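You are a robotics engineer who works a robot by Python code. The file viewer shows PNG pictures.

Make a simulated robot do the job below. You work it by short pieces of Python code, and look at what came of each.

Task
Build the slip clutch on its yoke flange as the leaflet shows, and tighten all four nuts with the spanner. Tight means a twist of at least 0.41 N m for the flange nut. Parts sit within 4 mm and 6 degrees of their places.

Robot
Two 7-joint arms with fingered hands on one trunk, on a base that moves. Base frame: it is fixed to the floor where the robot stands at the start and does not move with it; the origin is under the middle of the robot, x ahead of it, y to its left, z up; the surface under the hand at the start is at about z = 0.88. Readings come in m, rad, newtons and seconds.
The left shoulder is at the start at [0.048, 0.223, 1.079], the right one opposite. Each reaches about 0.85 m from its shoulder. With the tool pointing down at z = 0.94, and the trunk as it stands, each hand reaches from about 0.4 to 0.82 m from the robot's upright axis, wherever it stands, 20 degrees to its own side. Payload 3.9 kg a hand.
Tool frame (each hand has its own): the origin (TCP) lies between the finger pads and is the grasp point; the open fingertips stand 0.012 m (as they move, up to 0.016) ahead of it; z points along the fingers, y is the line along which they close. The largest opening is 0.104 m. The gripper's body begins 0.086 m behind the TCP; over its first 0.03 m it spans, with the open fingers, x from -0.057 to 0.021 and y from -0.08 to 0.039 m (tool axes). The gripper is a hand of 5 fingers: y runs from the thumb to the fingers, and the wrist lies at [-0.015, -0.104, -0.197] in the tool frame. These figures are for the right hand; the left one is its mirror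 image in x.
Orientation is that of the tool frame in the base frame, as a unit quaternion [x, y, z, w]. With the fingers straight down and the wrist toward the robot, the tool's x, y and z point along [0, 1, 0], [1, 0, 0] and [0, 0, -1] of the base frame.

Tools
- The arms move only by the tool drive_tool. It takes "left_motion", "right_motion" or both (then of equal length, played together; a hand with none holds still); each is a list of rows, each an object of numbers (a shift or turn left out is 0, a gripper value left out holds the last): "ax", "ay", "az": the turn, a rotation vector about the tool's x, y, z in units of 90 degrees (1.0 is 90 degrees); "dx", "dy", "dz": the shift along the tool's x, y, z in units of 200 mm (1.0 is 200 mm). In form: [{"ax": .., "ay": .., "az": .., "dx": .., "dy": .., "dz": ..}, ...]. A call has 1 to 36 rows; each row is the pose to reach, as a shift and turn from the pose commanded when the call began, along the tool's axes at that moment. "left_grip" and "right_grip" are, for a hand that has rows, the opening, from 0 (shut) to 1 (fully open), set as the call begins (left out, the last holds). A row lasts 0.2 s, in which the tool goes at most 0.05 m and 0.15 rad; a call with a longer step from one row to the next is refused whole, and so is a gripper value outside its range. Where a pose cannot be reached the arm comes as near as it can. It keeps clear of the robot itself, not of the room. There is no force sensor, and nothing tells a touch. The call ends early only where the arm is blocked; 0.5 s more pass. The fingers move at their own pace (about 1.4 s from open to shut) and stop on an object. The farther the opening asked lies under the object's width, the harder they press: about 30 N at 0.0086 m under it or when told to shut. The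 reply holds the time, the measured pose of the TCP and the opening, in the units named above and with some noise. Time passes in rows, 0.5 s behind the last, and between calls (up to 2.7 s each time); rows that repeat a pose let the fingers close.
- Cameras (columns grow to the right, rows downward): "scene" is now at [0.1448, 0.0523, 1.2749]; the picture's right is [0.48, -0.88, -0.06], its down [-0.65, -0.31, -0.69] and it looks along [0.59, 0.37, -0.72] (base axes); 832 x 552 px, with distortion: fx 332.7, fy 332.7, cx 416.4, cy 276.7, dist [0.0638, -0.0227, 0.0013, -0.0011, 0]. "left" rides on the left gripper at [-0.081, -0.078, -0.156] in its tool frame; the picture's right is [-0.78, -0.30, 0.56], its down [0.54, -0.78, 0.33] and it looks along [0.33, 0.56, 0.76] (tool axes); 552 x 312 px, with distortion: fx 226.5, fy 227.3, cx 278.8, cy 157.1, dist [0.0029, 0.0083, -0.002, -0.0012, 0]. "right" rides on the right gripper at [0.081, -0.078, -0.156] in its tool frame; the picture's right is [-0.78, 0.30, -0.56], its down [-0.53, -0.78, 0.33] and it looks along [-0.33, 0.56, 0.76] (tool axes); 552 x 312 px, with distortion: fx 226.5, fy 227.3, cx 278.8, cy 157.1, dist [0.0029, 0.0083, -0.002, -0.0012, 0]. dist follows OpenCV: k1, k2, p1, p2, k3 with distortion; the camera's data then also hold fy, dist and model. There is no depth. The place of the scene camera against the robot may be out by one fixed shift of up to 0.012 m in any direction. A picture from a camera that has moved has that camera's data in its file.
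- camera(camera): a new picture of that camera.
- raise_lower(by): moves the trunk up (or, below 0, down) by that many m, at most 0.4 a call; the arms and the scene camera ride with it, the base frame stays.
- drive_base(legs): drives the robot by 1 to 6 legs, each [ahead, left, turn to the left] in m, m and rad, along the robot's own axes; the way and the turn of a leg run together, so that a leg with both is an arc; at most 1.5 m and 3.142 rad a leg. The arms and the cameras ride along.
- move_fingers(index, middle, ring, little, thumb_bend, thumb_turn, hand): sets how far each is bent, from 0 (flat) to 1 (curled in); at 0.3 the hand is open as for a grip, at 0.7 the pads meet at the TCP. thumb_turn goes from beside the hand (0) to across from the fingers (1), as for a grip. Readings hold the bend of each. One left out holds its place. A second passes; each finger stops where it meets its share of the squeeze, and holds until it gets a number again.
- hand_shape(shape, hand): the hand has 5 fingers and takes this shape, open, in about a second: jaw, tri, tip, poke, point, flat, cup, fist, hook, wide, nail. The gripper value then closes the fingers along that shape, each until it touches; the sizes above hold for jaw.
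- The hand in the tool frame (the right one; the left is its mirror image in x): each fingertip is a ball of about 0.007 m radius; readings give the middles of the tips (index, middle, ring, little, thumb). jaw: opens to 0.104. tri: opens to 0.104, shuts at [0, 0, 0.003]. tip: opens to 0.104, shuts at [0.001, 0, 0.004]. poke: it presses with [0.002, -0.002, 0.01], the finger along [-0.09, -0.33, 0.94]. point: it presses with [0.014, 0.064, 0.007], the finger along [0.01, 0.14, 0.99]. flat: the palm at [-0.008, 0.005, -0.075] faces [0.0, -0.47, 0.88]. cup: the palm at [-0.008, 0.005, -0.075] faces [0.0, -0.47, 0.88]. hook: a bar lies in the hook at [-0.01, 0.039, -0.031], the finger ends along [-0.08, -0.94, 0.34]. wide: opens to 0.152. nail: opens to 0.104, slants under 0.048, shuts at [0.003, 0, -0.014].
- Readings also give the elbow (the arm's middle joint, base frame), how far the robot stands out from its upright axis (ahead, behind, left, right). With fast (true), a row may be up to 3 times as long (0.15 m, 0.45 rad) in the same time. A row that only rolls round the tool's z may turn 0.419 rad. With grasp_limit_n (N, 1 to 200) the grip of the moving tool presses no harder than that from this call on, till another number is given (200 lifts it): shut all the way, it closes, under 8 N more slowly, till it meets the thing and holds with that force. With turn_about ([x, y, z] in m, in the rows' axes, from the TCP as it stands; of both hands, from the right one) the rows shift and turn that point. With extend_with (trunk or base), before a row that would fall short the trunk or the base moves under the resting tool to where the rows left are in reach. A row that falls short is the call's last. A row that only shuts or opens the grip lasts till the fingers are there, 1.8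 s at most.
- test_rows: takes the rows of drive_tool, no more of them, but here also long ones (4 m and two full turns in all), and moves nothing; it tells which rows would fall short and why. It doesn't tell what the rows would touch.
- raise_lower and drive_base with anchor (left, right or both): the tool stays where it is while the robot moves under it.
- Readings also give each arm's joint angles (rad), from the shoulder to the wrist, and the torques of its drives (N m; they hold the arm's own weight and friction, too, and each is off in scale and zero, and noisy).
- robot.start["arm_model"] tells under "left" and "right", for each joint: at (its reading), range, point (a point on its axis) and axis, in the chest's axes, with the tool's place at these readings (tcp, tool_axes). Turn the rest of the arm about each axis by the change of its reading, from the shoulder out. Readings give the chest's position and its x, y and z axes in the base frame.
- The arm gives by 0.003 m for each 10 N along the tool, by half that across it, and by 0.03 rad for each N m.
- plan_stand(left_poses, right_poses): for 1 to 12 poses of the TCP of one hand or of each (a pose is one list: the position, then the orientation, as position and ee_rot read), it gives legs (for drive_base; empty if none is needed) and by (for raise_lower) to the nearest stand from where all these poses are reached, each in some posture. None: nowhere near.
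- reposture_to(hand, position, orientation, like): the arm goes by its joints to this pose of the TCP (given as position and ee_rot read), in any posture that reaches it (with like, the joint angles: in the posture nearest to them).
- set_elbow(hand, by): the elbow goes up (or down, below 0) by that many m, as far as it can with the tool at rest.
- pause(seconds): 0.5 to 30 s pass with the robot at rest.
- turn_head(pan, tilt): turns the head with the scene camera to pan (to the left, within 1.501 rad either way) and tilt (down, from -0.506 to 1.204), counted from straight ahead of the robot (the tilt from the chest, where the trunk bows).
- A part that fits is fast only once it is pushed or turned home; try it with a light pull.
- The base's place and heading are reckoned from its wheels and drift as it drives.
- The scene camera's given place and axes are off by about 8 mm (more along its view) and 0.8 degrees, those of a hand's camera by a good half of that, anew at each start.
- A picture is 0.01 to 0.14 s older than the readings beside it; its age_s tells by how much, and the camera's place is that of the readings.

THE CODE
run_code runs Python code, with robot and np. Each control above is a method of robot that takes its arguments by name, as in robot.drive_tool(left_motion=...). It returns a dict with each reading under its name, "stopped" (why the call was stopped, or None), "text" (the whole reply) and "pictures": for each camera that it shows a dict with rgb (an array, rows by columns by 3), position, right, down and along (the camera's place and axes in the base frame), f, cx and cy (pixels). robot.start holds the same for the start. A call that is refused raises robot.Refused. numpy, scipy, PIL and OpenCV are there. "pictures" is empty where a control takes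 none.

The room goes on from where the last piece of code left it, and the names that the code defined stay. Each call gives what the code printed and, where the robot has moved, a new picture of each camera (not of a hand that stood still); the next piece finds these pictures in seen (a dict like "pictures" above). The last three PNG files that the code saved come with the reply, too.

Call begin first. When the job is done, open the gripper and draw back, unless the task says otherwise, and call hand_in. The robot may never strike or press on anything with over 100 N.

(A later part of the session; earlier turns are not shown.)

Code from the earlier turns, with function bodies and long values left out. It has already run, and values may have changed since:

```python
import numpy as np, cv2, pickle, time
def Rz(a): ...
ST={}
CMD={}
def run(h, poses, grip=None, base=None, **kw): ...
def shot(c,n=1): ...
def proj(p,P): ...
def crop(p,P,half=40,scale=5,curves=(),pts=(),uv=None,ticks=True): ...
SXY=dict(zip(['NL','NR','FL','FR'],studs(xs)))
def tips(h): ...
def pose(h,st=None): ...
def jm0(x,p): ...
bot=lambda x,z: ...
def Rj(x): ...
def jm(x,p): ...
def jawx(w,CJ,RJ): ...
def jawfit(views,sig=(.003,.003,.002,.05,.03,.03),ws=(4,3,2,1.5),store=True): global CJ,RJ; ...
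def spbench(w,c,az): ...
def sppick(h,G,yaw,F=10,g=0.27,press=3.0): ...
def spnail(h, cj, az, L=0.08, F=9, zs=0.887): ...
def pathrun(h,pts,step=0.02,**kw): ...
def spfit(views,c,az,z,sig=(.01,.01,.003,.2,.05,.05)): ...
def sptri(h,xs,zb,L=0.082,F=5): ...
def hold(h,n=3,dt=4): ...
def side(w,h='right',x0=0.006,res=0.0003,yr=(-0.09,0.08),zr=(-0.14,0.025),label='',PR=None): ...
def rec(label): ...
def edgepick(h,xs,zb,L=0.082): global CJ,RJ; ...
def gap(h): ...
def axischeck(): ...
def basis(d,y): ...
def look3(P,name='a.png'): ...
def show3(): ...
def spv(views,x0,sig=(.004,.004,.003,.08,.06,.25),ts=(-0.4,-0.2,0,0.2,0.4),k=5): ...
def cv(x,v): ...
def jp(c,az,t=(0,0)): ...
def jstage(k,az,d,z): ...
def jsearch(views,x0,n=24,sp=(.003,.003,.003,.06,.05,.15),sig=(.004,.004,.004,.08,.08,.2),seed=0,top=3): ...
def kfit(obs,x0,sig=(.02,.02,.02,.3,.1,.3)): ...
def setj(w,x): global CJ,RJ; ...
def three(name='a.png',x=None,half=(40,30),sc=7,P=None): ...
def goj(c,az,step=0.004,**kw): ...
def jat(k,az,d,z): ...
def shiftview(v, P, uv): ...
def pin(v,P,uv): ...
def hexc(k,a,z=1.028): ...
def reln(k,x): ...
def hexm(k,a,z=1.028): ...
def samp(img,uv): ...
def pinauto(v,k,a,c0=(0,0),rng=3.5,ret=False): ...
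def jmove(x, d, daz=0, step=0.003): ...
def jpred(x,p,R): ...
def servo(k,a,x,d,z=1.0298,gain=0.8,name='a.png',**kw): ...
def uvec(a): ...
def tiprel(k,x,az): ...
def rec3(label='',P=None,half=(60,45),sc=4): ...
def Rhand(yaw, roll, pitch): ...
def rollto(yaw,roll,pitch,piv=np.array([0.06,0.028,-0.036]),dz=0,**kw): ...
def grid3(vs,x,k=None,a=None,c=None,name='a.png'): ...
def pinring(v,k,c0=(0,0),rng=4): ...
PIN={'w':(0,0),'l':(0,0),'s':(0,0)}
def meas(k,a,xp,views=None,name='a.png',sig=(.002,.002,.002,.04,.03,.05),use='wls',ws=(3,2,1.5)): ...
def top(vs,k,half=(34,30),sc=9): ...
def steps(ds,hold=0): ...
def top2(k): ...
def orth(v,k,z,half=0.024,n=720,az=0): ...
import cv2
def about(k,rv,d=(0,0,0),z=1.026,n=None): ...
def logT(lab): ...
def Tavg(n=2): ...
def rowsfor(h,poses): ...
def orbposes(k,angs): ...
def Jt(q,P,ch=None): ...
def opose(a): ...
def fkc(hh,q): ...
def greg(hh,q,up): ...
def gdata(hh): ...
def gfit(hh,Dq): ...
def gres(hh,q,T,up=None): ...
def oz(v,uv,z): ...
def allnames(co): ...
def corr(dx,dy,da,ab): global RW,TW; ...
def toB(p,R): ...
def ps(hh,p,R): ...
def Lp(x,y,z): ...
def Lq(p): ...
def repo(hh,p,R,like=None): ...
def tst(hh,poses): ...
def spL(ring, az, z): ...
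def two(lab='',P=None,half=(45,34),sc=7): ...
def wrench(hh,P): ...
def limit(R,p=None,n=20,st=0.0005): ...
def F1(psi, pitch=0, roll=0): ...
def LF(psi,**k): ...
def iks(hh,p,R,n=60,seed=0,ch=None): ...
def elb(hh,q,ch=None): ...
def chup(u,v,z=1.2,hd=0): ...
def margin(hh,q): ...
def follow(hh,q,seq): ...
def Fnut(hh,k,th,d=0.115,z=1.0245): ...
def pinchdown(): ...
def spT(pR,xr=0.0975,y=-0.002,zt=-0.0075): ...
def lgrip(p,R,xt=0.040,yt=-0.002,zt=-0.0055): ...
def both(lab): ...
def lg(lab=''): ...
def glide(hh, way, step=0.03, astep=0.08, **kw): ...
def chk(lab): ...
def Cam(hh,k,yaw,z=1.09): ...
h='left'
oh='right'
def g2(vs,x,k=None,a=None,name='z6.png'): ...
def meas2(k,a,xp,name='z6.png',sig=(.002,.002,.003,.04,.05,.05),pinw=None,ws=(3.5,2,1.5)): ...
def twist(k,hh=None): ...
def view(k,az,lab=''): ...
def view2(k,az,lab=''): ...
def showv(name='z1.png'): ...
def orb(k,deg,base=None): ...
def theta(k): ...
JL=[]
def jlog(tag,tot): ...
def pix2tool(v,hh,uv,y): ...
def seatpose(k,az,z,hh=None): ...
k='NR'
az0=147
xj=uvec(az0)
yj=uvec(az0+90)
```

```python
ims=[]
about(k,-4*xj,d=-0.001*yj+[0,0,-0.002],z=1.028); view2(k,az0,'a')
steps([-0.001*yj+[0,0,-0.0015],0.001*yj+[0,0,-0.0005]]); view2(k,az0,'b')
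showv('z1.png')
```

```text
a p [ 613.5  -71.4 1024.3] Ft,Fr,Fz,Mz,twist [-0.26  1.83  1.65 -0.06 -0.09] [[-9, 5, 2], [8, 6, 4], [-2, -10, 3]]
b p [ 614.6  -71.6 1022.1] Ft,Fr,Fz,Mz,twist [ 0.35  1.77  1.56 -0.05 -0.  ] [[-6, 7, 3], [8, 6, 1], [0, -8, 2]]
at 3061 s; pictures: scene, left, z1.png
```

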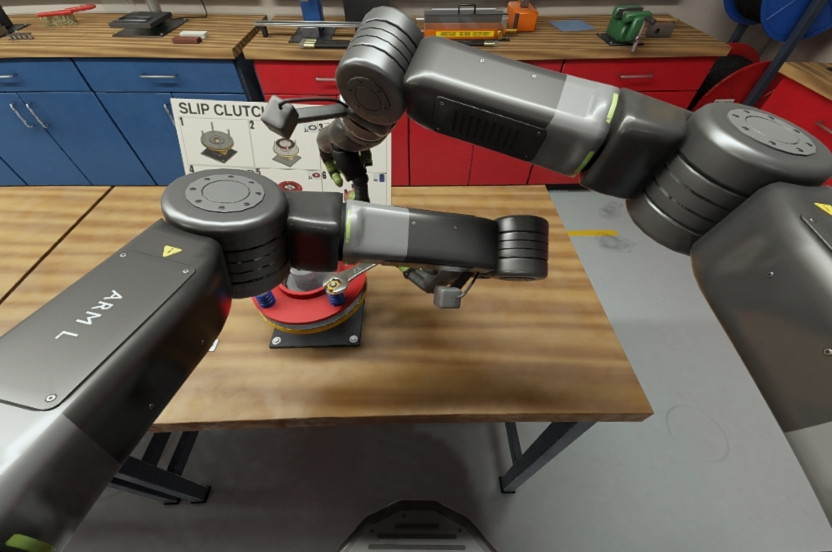

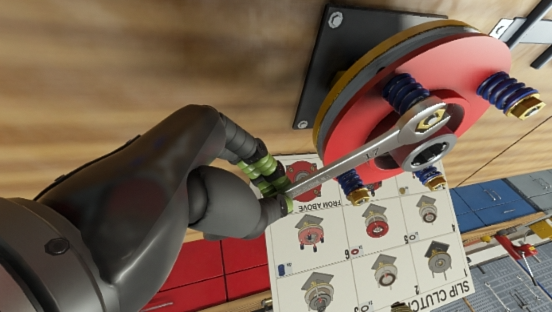

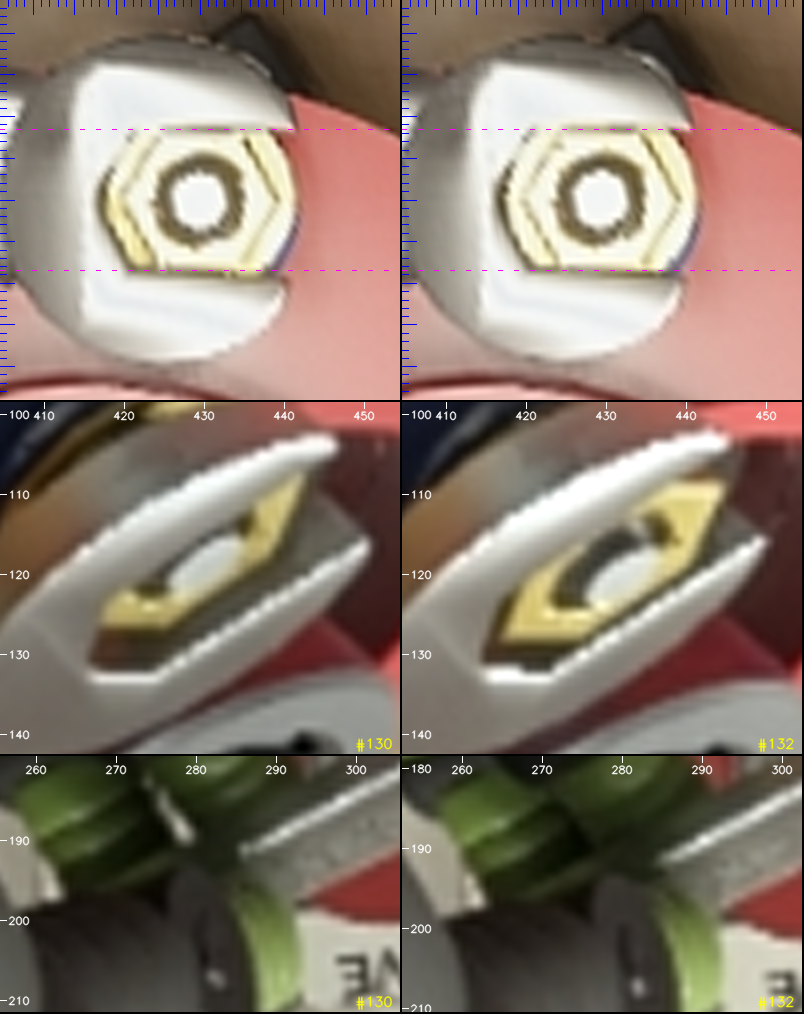

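```python
ims=[]
steps([0.0008*xj+[0,0,0.002]])
tot=0
for i in range(7):
    about(k,[0,0,-5]); tot+=5; jlog('NR2',tot)
    if i%2==0: view2(k,az0-tot,'%d th %.1f'%(tot,theta(k)))
    print('    g',JL[-1]['g'].round(2),JL[-1]['tw'].round(2))
    if JL[-1]['tw'][4]>0.9: break
showv('z1.png')
```

```text
5 th -55.2 p [ 606.7  -78.6 1024.1] Ft,Fr,Fz,Mz,twist [ 3.87 -2.52  2.45  0.07  0.55] [[-9, 6, 2], [8, 6, 1], [0, -8, 2]]
    g [-0.05 -0.44  0.59  1.24  0.35  0.54  0.06] [ 3.87 -2.52  2.45  0.07  0.55]
    g [-0.23 -0.59  0.62  1.06  0.59  0.84  0.19] [ 5.05 -3.82  2.87 -0.02  0.59]
15 th -65.4 p [ 587.1  -88.  1023.7] Ft,Fr,Fz,Mz,twist [ 4.53 -1.59  2.44  0.02  0.57] [[-9, 6, 2], [8, 6, 1], [0, -8, 2]]
    g [-0.47 -0.3   1.14  1.16  0.45  0.33  0.06] [ 4.53 -1.59  2.44  0.02  0.57]
    g [-0.78 -0.55  0.61  0.82  0.57  0.55  0.09] [ 4.4  -2.42  2.17 -0.02  0.52]
25 th -75.5 p [ 567.2  -96.6 1023.4] Ft,Fr,Fz,Mz,twist [ 4.77 -2.83  2.75  0.08  0.66] [[-11, 7, 2], [8, 6, 3], [0, -8, 2]]
    g [0.06 0.25 0.4  1.46 0.48 0.55 0.09] [ 4.77 -2.83  2.75  0.08  0.66]
    g [-0.64 -1.28  0.6   1.63  0.75  0.55  0.12] [ 7.29 -2.54  3.08 -0.02  0.88]
35 th -82.0 p [ 553.5  -98.7 1024.4] Ft,Fr,Fz,Mz,twist [18.05 -3.03  2.31 -0.01  2.21] [[-6, 6, 3], [8, 6, 2], [0, -8, 3]]
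    g [-3.49 -3.52  0.67  4.98  1.91 -0.08  0.34] [18.05 -3.03  2.31 -0.01  2.21]
at 3070 s; pictures: scene, left, z1.png
```

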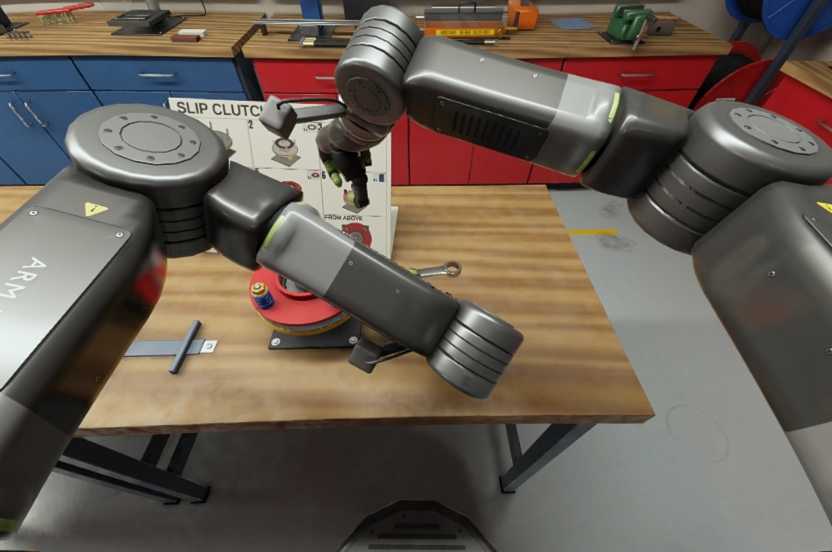

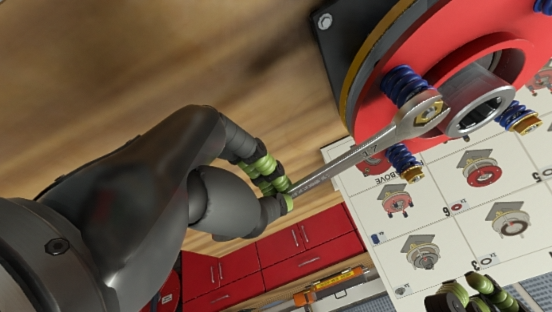

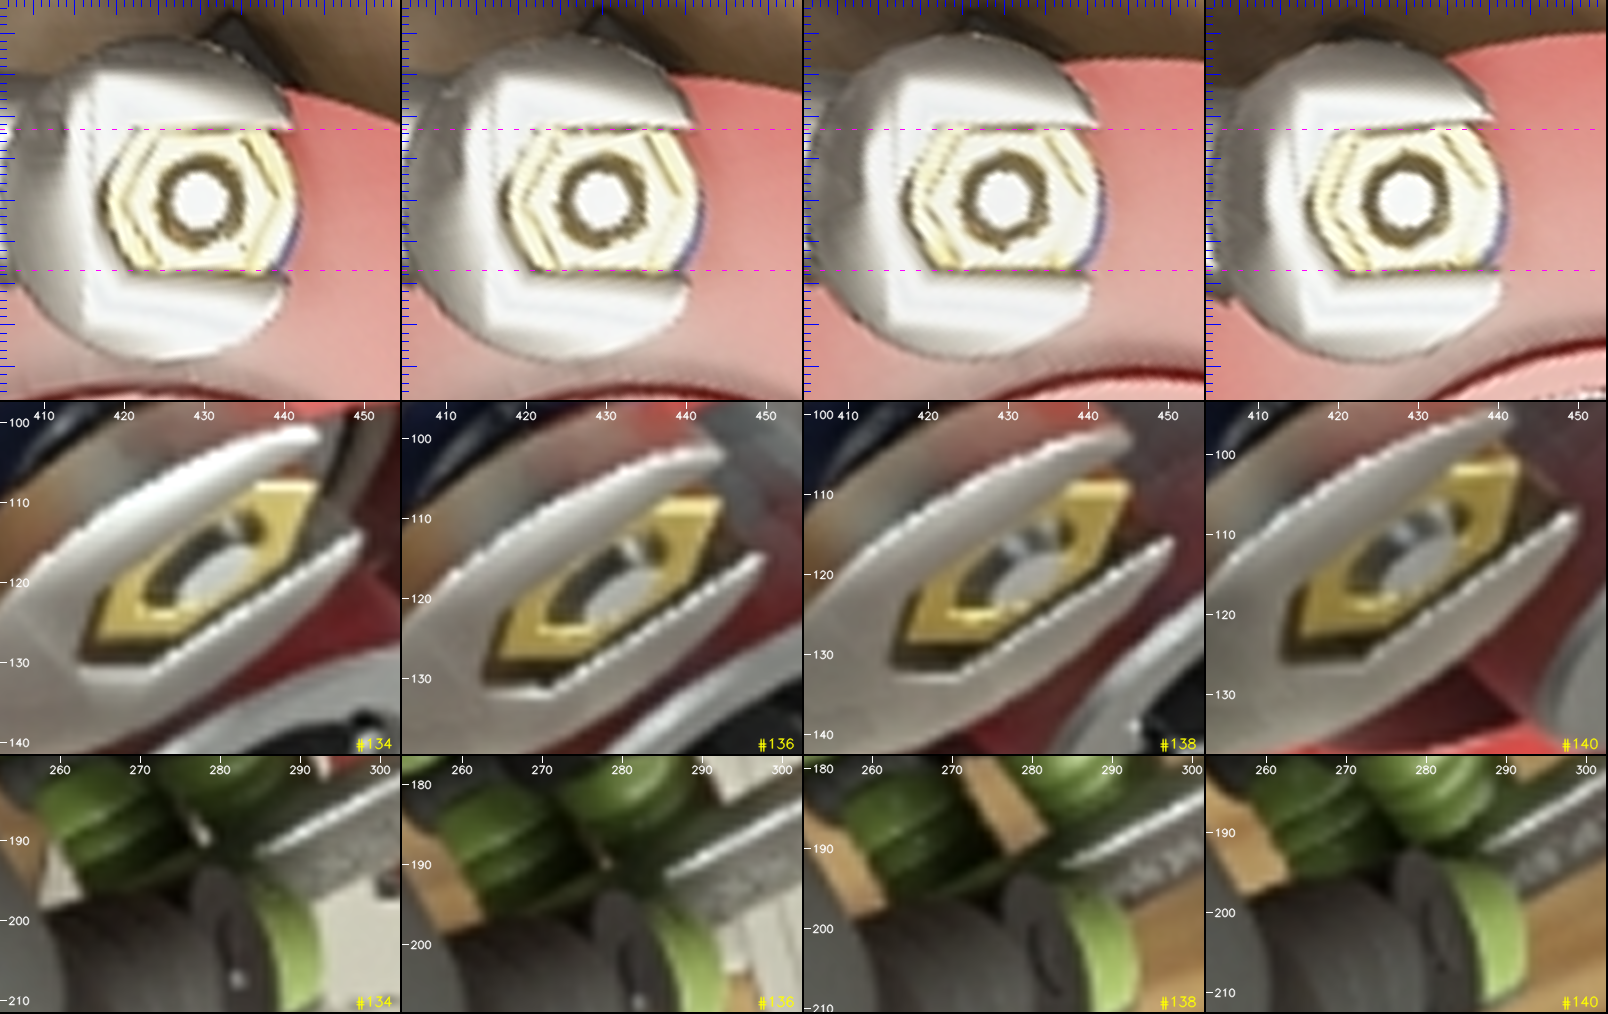

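```python
ims=[]
about(k,[0,0,4.5]); tot-=4.5; view2(k,az0-tot,'back')
about(k,[0,0,2.5]); tot-=2.5; w,ov=view2(k,az0-tot,'back')
showv('z1.png')
for nm,uv in [('near',(289,191)),('far',(296,197))]: print(nm,(pix2tool(w,h,uv,-0.0025)*1e3).round(1))
print(pose(h)[1].round(3), ST['left_fingers'] if 'left_fingers' in ST else [k_ for k_ in ST])
```

```text
back p [ 555.3  -96.7 1024.2] Ft,Fr,Fz,Mz,twist [ 4.94 -1.17  2.08 -0.08  0.51] [[-6, 6, 3], [8, 6, 2], [0, -7, 1]]
back p [ 558.9  -96.6 1023.6] Ft,Fr,Fz,Mz,twist [ 0.65  1.04  1.67 -0.02  0.05] [[-6, 7, 3], [8, 6, 2], [0, -7, 1]]
near [-10.8  -2.5  -1.5]
far [-7.5 -2.5 15.2]
[[ 0.322 -0.059  0.945]
 [-0.947 -0.009  0.322]
 [-0.011 -0.998 -0.058]] ['stopped', 't', 'left_position', 'left_ee_rot', 'left_width', 'left_shape', 'left_bend', 'left_fingertips', 'left_joint angles', 'left_joint torques', 'left_elbow', 'right_position', 'right_ee_rot', 'right_width', 'right_shape', 'right_bend', 'right_fingertips', 'right_joint angles', 'right_joint torques', 'right_elbow', 'trunk travel left (down, up)', 'robot x, y, heading', 'stands out', 'chest position', 'chest axes', 'head pan, tilt', 'taken', "left joints allow a turn about the tool's z of", "right joints allow a turn about the tool's z of", 'stopped in row 3 (right hand)', 'right hand out of reach, approached as far as the arm can', 'left hand out of reach, approached as far as the arm can']
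at 3072 s; pictures: scene, left, z1.png
```

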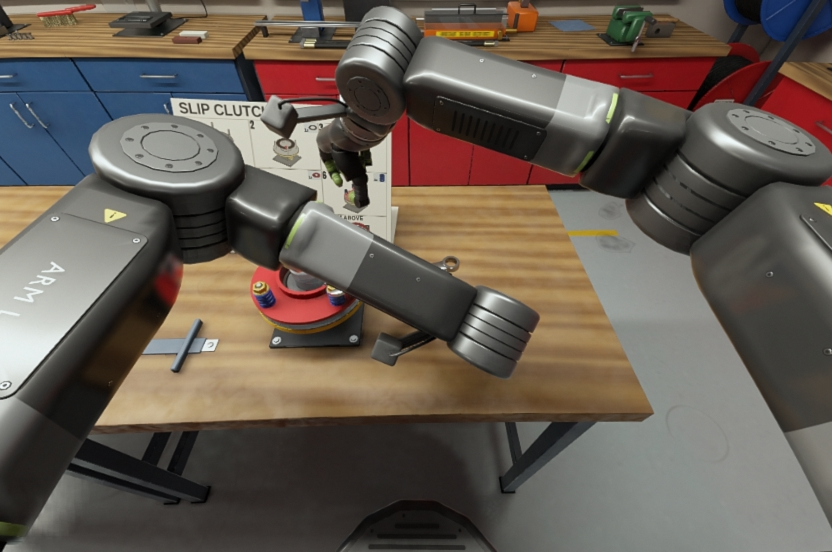

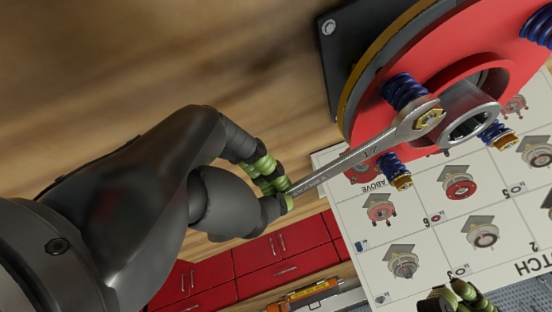

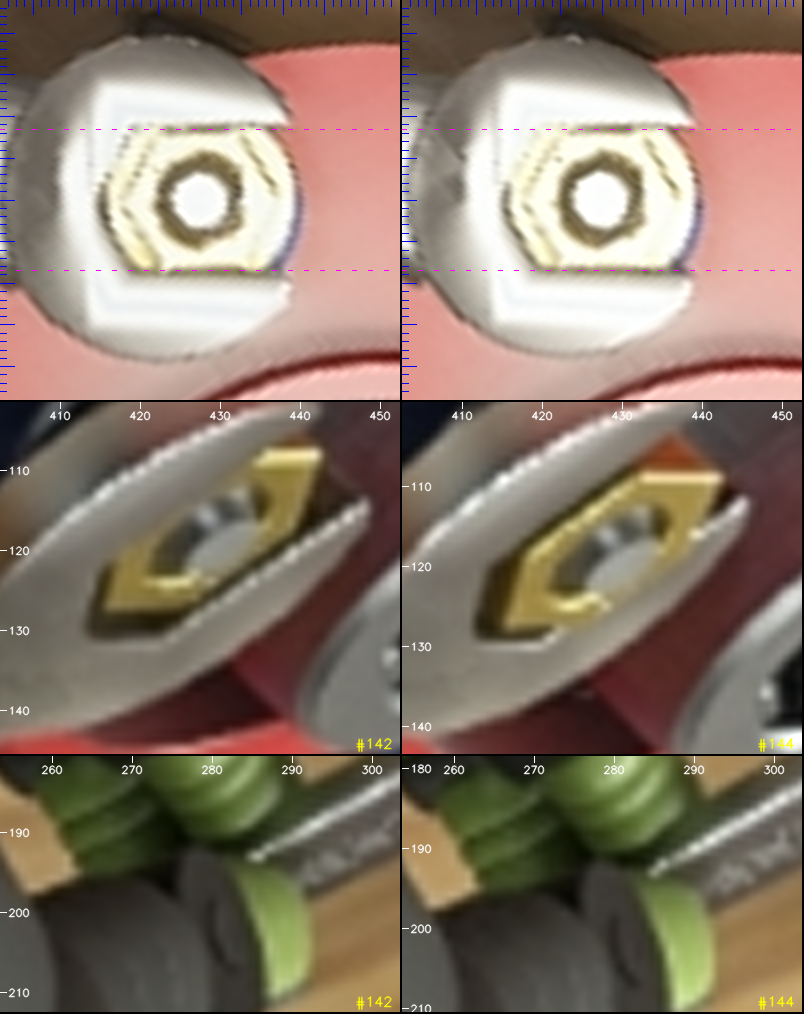

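```python
print(ST['left_width'],ST['left_bend'])
ims=[]
pc,Rc=CMD[h]
run(h,[(pc+[0,0,0.001],Rc),(pc+[0,0,0.002],Rc)],grip=0.085)
w,ov=view2(k,az0-tot,'open'); print(ST['left_width'])
ims[-1].append(crop(ov,pose(h)[0],(25,22),8))
showv('z1.png')
```

```text
0.0005 [0.7, 0.7, 1.0, 1.0, 0.7, 1.0]
open p [ 559.4  -96.8 1025.7] Ft,Fr,Fz,Mz,twist [-0.37  0.52  1.52 -0.   -0.05] [[-6, 11, 4], [7, 10, 4], [-1, -11, 3]]
0.0068
at 3073 s; pictures: scene, left, z1.png
```

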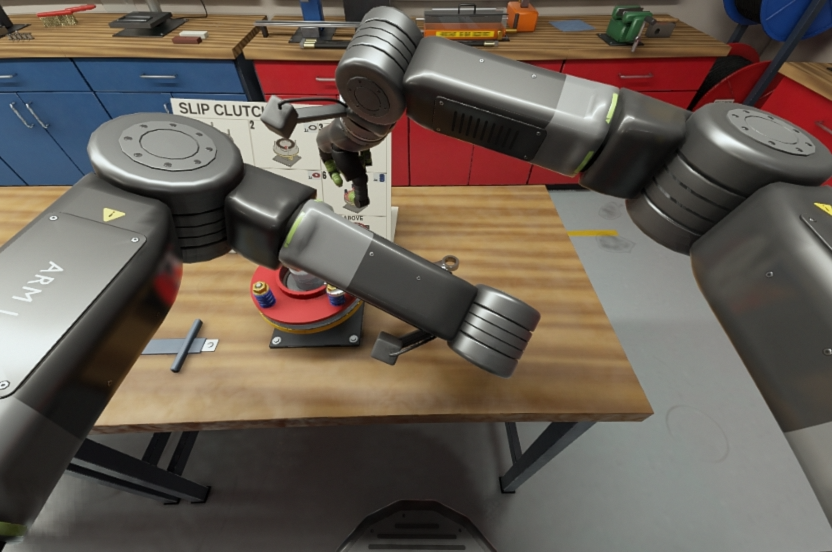

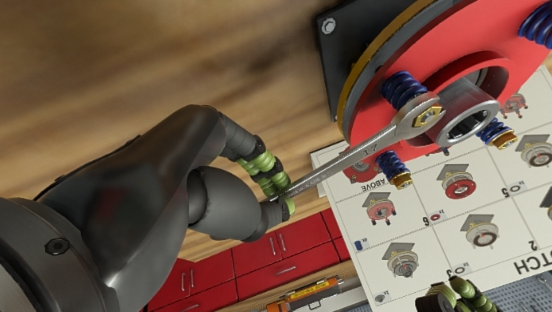

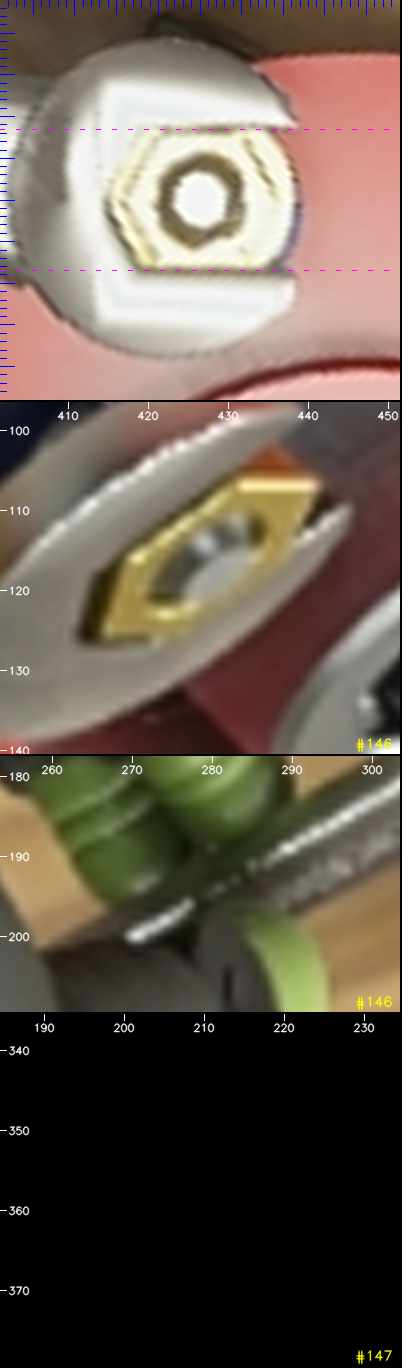

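```python
pc,Rc=CMD[oh]; glide(oh,[(pc+[0.015,-0.06,0],Rc)])
def topv(v,c,az,z,half=(0.06,0.03),sc=8):
    nx,ny=int(half[0]*2e3*sc),int(half[1]*2e3*sc); gx=(np.arange(nx)-(nx-1)/2)/sc*1e-3; gy=-(np.arange(ny)-(ny-1)/2)/sc*1e-3; X,Y=np.meshgrid(gx,gy)
    Pw=np.r_[c[:2],z]+X[...,None]*uvec(az)+Y[...,None]*uvec(az+90); uv=proj(v,Pw.reshape(-1,3)).reshape(ny,nx,2).astype(np.float32)
    im=np.ascontiguousarray(cv2.remap(v['rgb'],uv[...,0],uv[...,1],cv2.INTER_CUBIC))
    for t in range(-int(half[0]*1e3),int(half[0]*1e3)+1,5):
        q=int(round((nx-1)/2+t*sc)); cv2.line(im,(q,0),(q,12 if t%10==0 else 6),(0,0,255),1)
        if t%20==0: cv2.putText(im,str(t),(q-8,26),cv2.FONT_HERSHEY_SIMPLEX,0.4,(0,0,255),1)
    for t in range(-int(half[1]*1e3),int(half[1]*1e3)+1,5):
        q=int(round((ny-1)/2-t*sc)); cv2.line(im,(0,q),(12 if t%10==0 else 6,q),(0,0,255),1)
    def mark(P,col):
        d=P-np.r_[c[:2],z]; cv2.drawMarker(im,(int(round((nx-1)/2+d@uvec(az)*1e3*sc)),int(round((ny-1)/2-d@uvec(az+90)*1e3*sc))),col,cv2.MARKER_CROSS,10,1)
    return im,mark
def gview(lab=''):
    w=shot(h,1); ov=pinring(shot(oh,2),k,PIN['l']); p,R=pose(h); th=theta(k)
    im,mark=topv(ov,np.r_[SXY[k]+0.08*uvec(th)[:2],0],th,1.027,(0.11,0.03),6); mark(p,(255,0,0))
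    for i in (0,1,4): mark(p+R@tips(h)[i],(255,255,0))
    print(lab,'th %.1f d %.1f'%(th,np.linalg.norm(p[:2]-SXY[k])*1e3),(tips(h)[[0,1,4]]*1e3).round(0).astype(int).tolist(),ST[h+'_width'],twist(k).round(2))
    return im,np.concatenate([np.array(crop(w,np.r_[SXY[k],1.028],(25,16),8))[:256,:400],np.array(crop(w,p,(25,16),8))[:256,:400]],1)
a=gview('0')
th=theta(k); steps([-0.012*uvec(th)+0.003*uvec(th+90)])
b=gview('1')
ims=[[*a,*b]]; showv('z1.png')
```

```text
0 th -79.0 d 122.0 [[-9, 11, 4], [9, 12, 3], [0, -12, 2]] 0.0089 [-0.04  0.33  2.02  0.01  0.  ]
1 th -77.5 d 111.7 [[-8, 11, 4], [8, 11, 4], [0, -12, 2]] 0.0099 [-0.67 -0.06  2.13  0.02 -0.06]
at 3077 s; pictures: scene, right, left, z1.png
```

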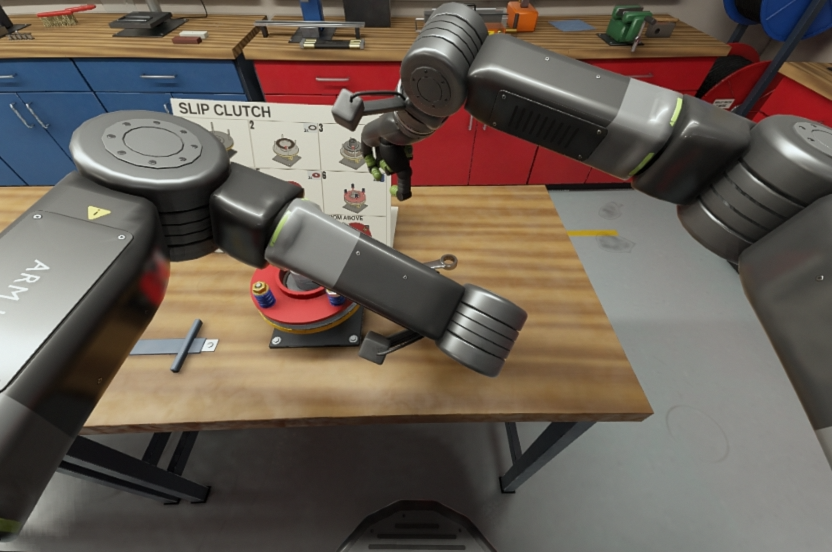

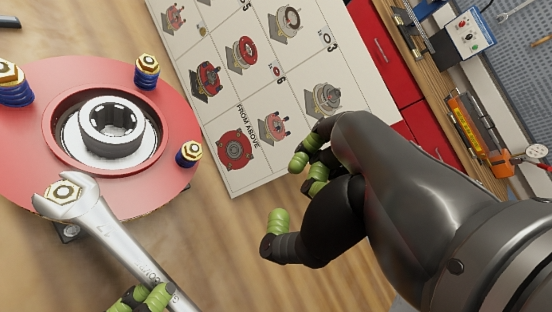

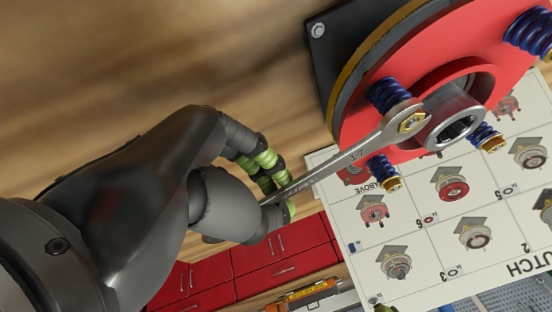

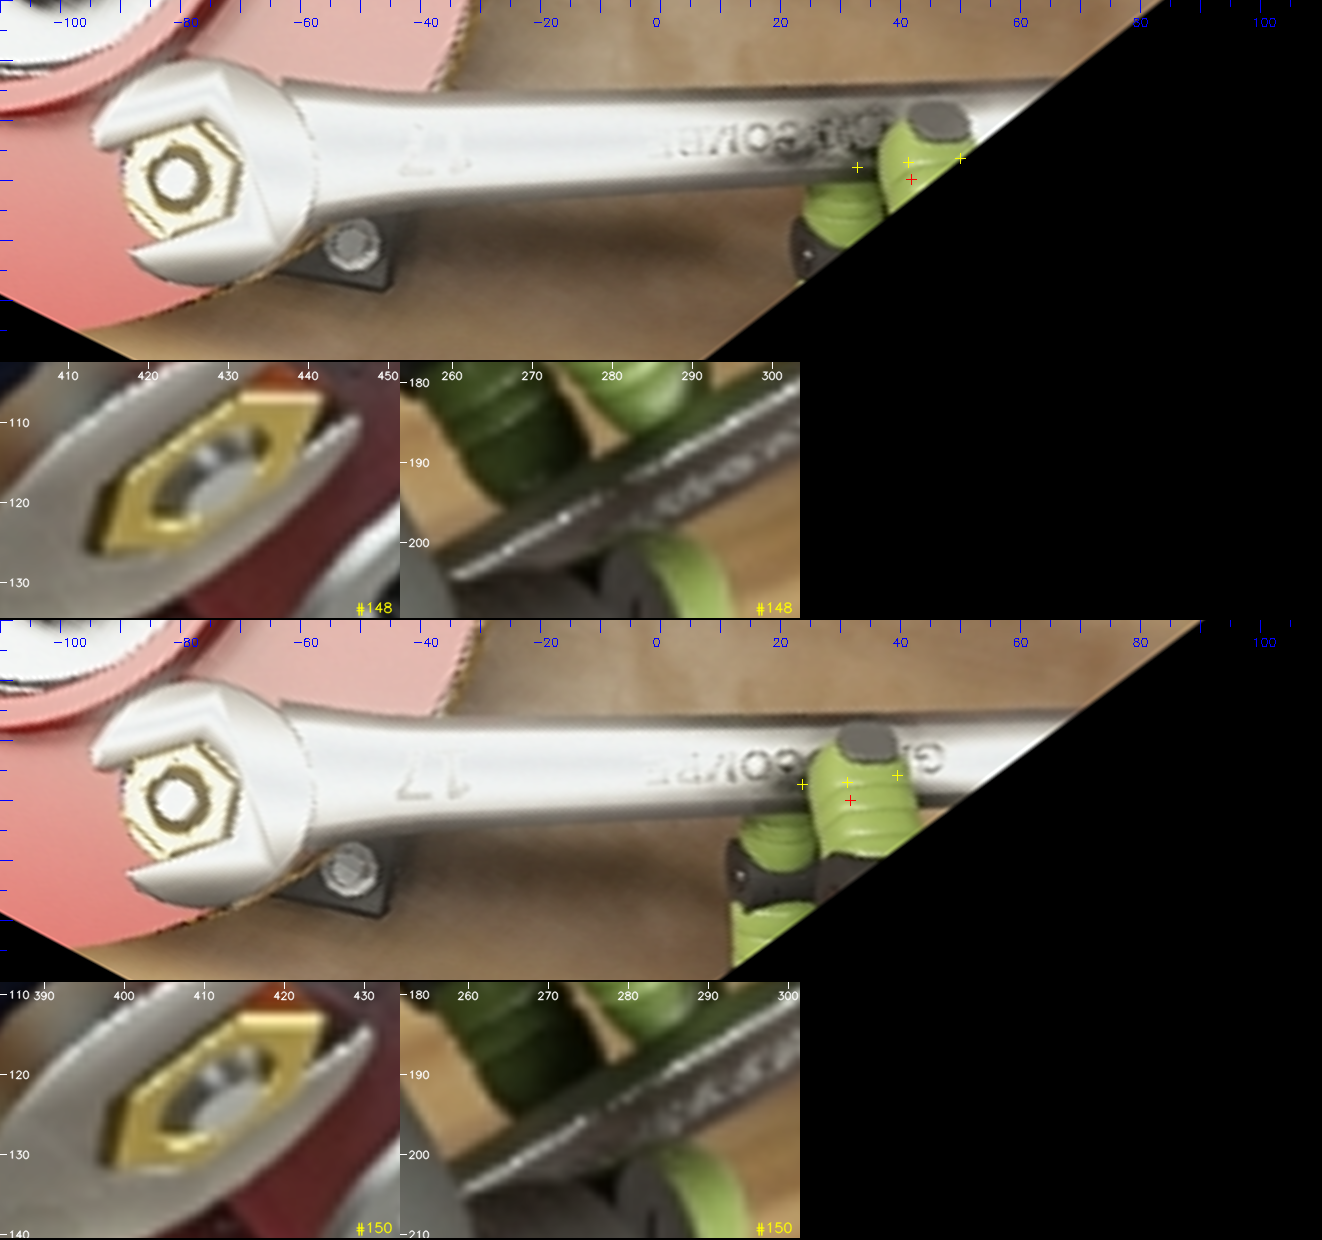

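```python
th=theta(k); pc,Rc=CMD[h]
glide(h,[(pc-0.015*uvec(th)+0.002*uvec(th+90),Rc)],step=0.004)
a=gview('2')
pc,Rc=CMD[h]; th=theta(k)
glide(h,[(pc-0.014*uvec(th)+0.001*uvec(th+90),Rz(-2)@Rc)],step=0.004)
b=gview('3')
ims=[[*a,*b]]; showv('z1.png'); print(pose(h))
```

```text
2 th -76.2 d 95.4 [[-8, 11, 4], [8, 11, 4], [0, -12, 2]] 0.0094 [-0.57 -0.14  1.49  0.11  0.05]
3 th -75.2 d 80.1 [[-8, 11, 4], [8, 11, 4], [0, -12, 2]] 0.0088 [ 0.18 -0.25  2.45  0.08  0.09]
(array([ 0.5568, -0.0545,  1.0258]), array([[ 0.294 , -0.0649,  0.9536],
       [-0.9558, -0.0098,  0.294 ],
       [-0.0097, -0.9978, -0.0649]]))
at 3081 s; pictures: scene, left, z1.png
```

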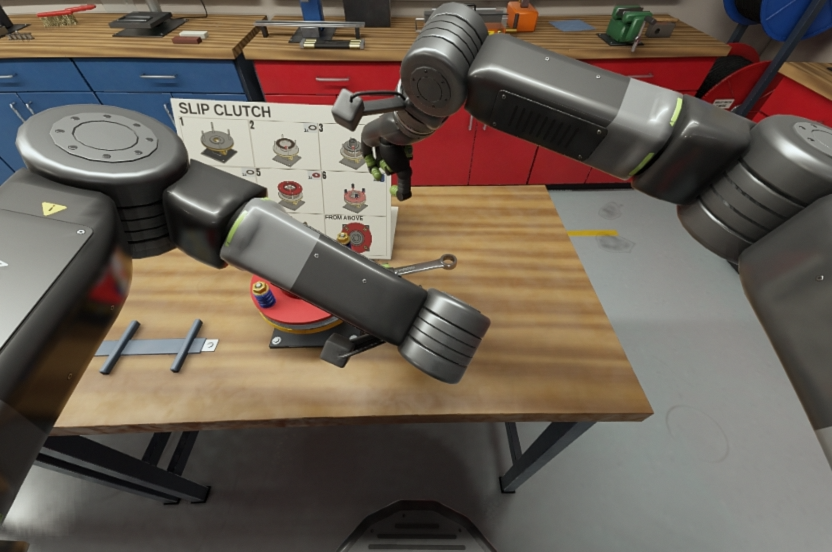

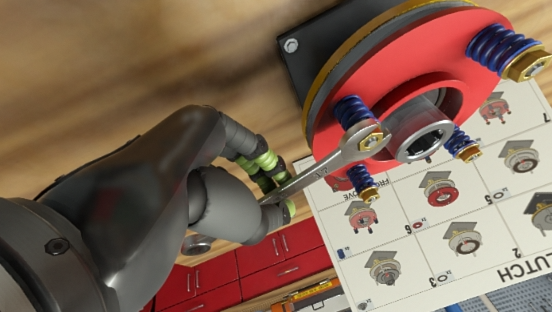

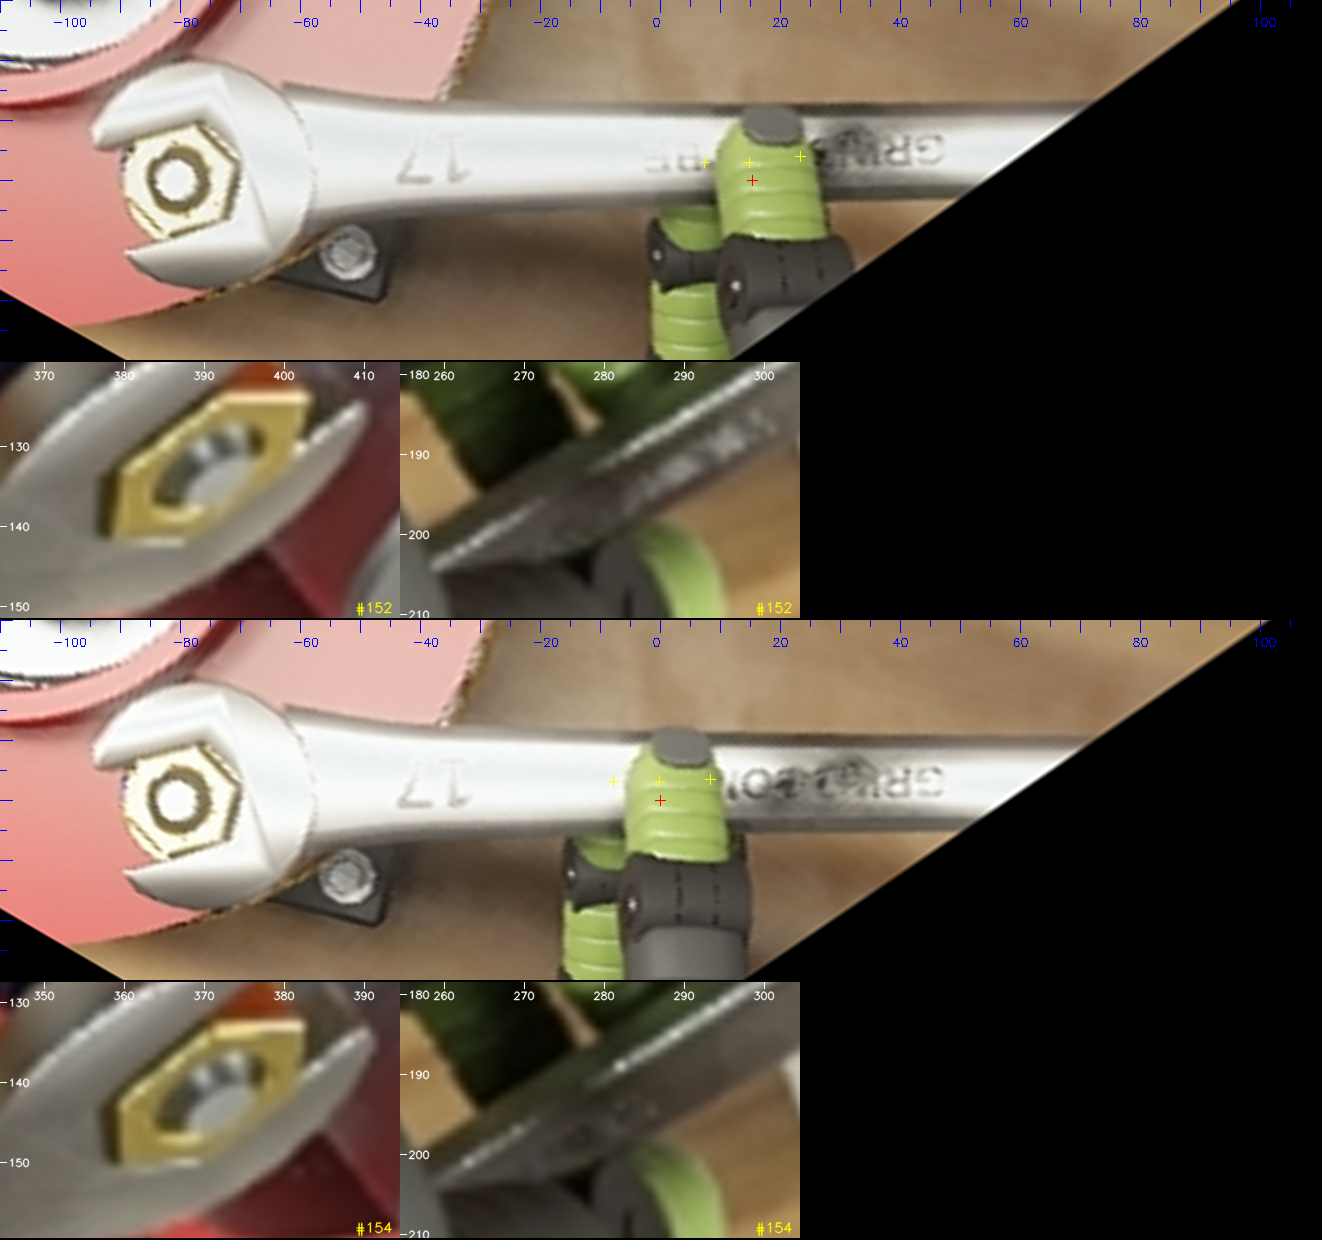

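```python
pc,Rc=CMD[h]
run(h,[(pc+[0,0,-0.0008],Rc),(pc+[0,0,-0.0015],Rc),(pc+[0,0,-0.0015],Rc)],grip=0.0)
a=gview('closed')
xj=uvec(az0-tot+1)
steps([-0.002*xj]); steps([[0,0,0.008]]); b=gview('up8')
steps([[0,0,0.008]]); c=gview('up16')
ims=[[*a,*b,*c]]; showv('z1.png')
```

```text
closed th -75.5 d 81.6 [[-3, 8, 2], [9, 8, 4], [1, -6, 2]] 0.0035 [-0.06  1.48  1.2  -0.01 -0.02]
up8 th -75.2 d 83.0 [[-4, 8, 3], [9, 6, 3], [0, -6, 2]] 0.0035 [0.32 0.2  2.93 0.05 0.08]
up16 th -75.3 d 81.1 [[-10, 9, 4], [8, 8, 4], [2, -5, 2]] 0.0013 [ 0.39 -0.03  2.5  -0.01  0.02]
at 3086 s; pictures: scene, left, z1.png
```

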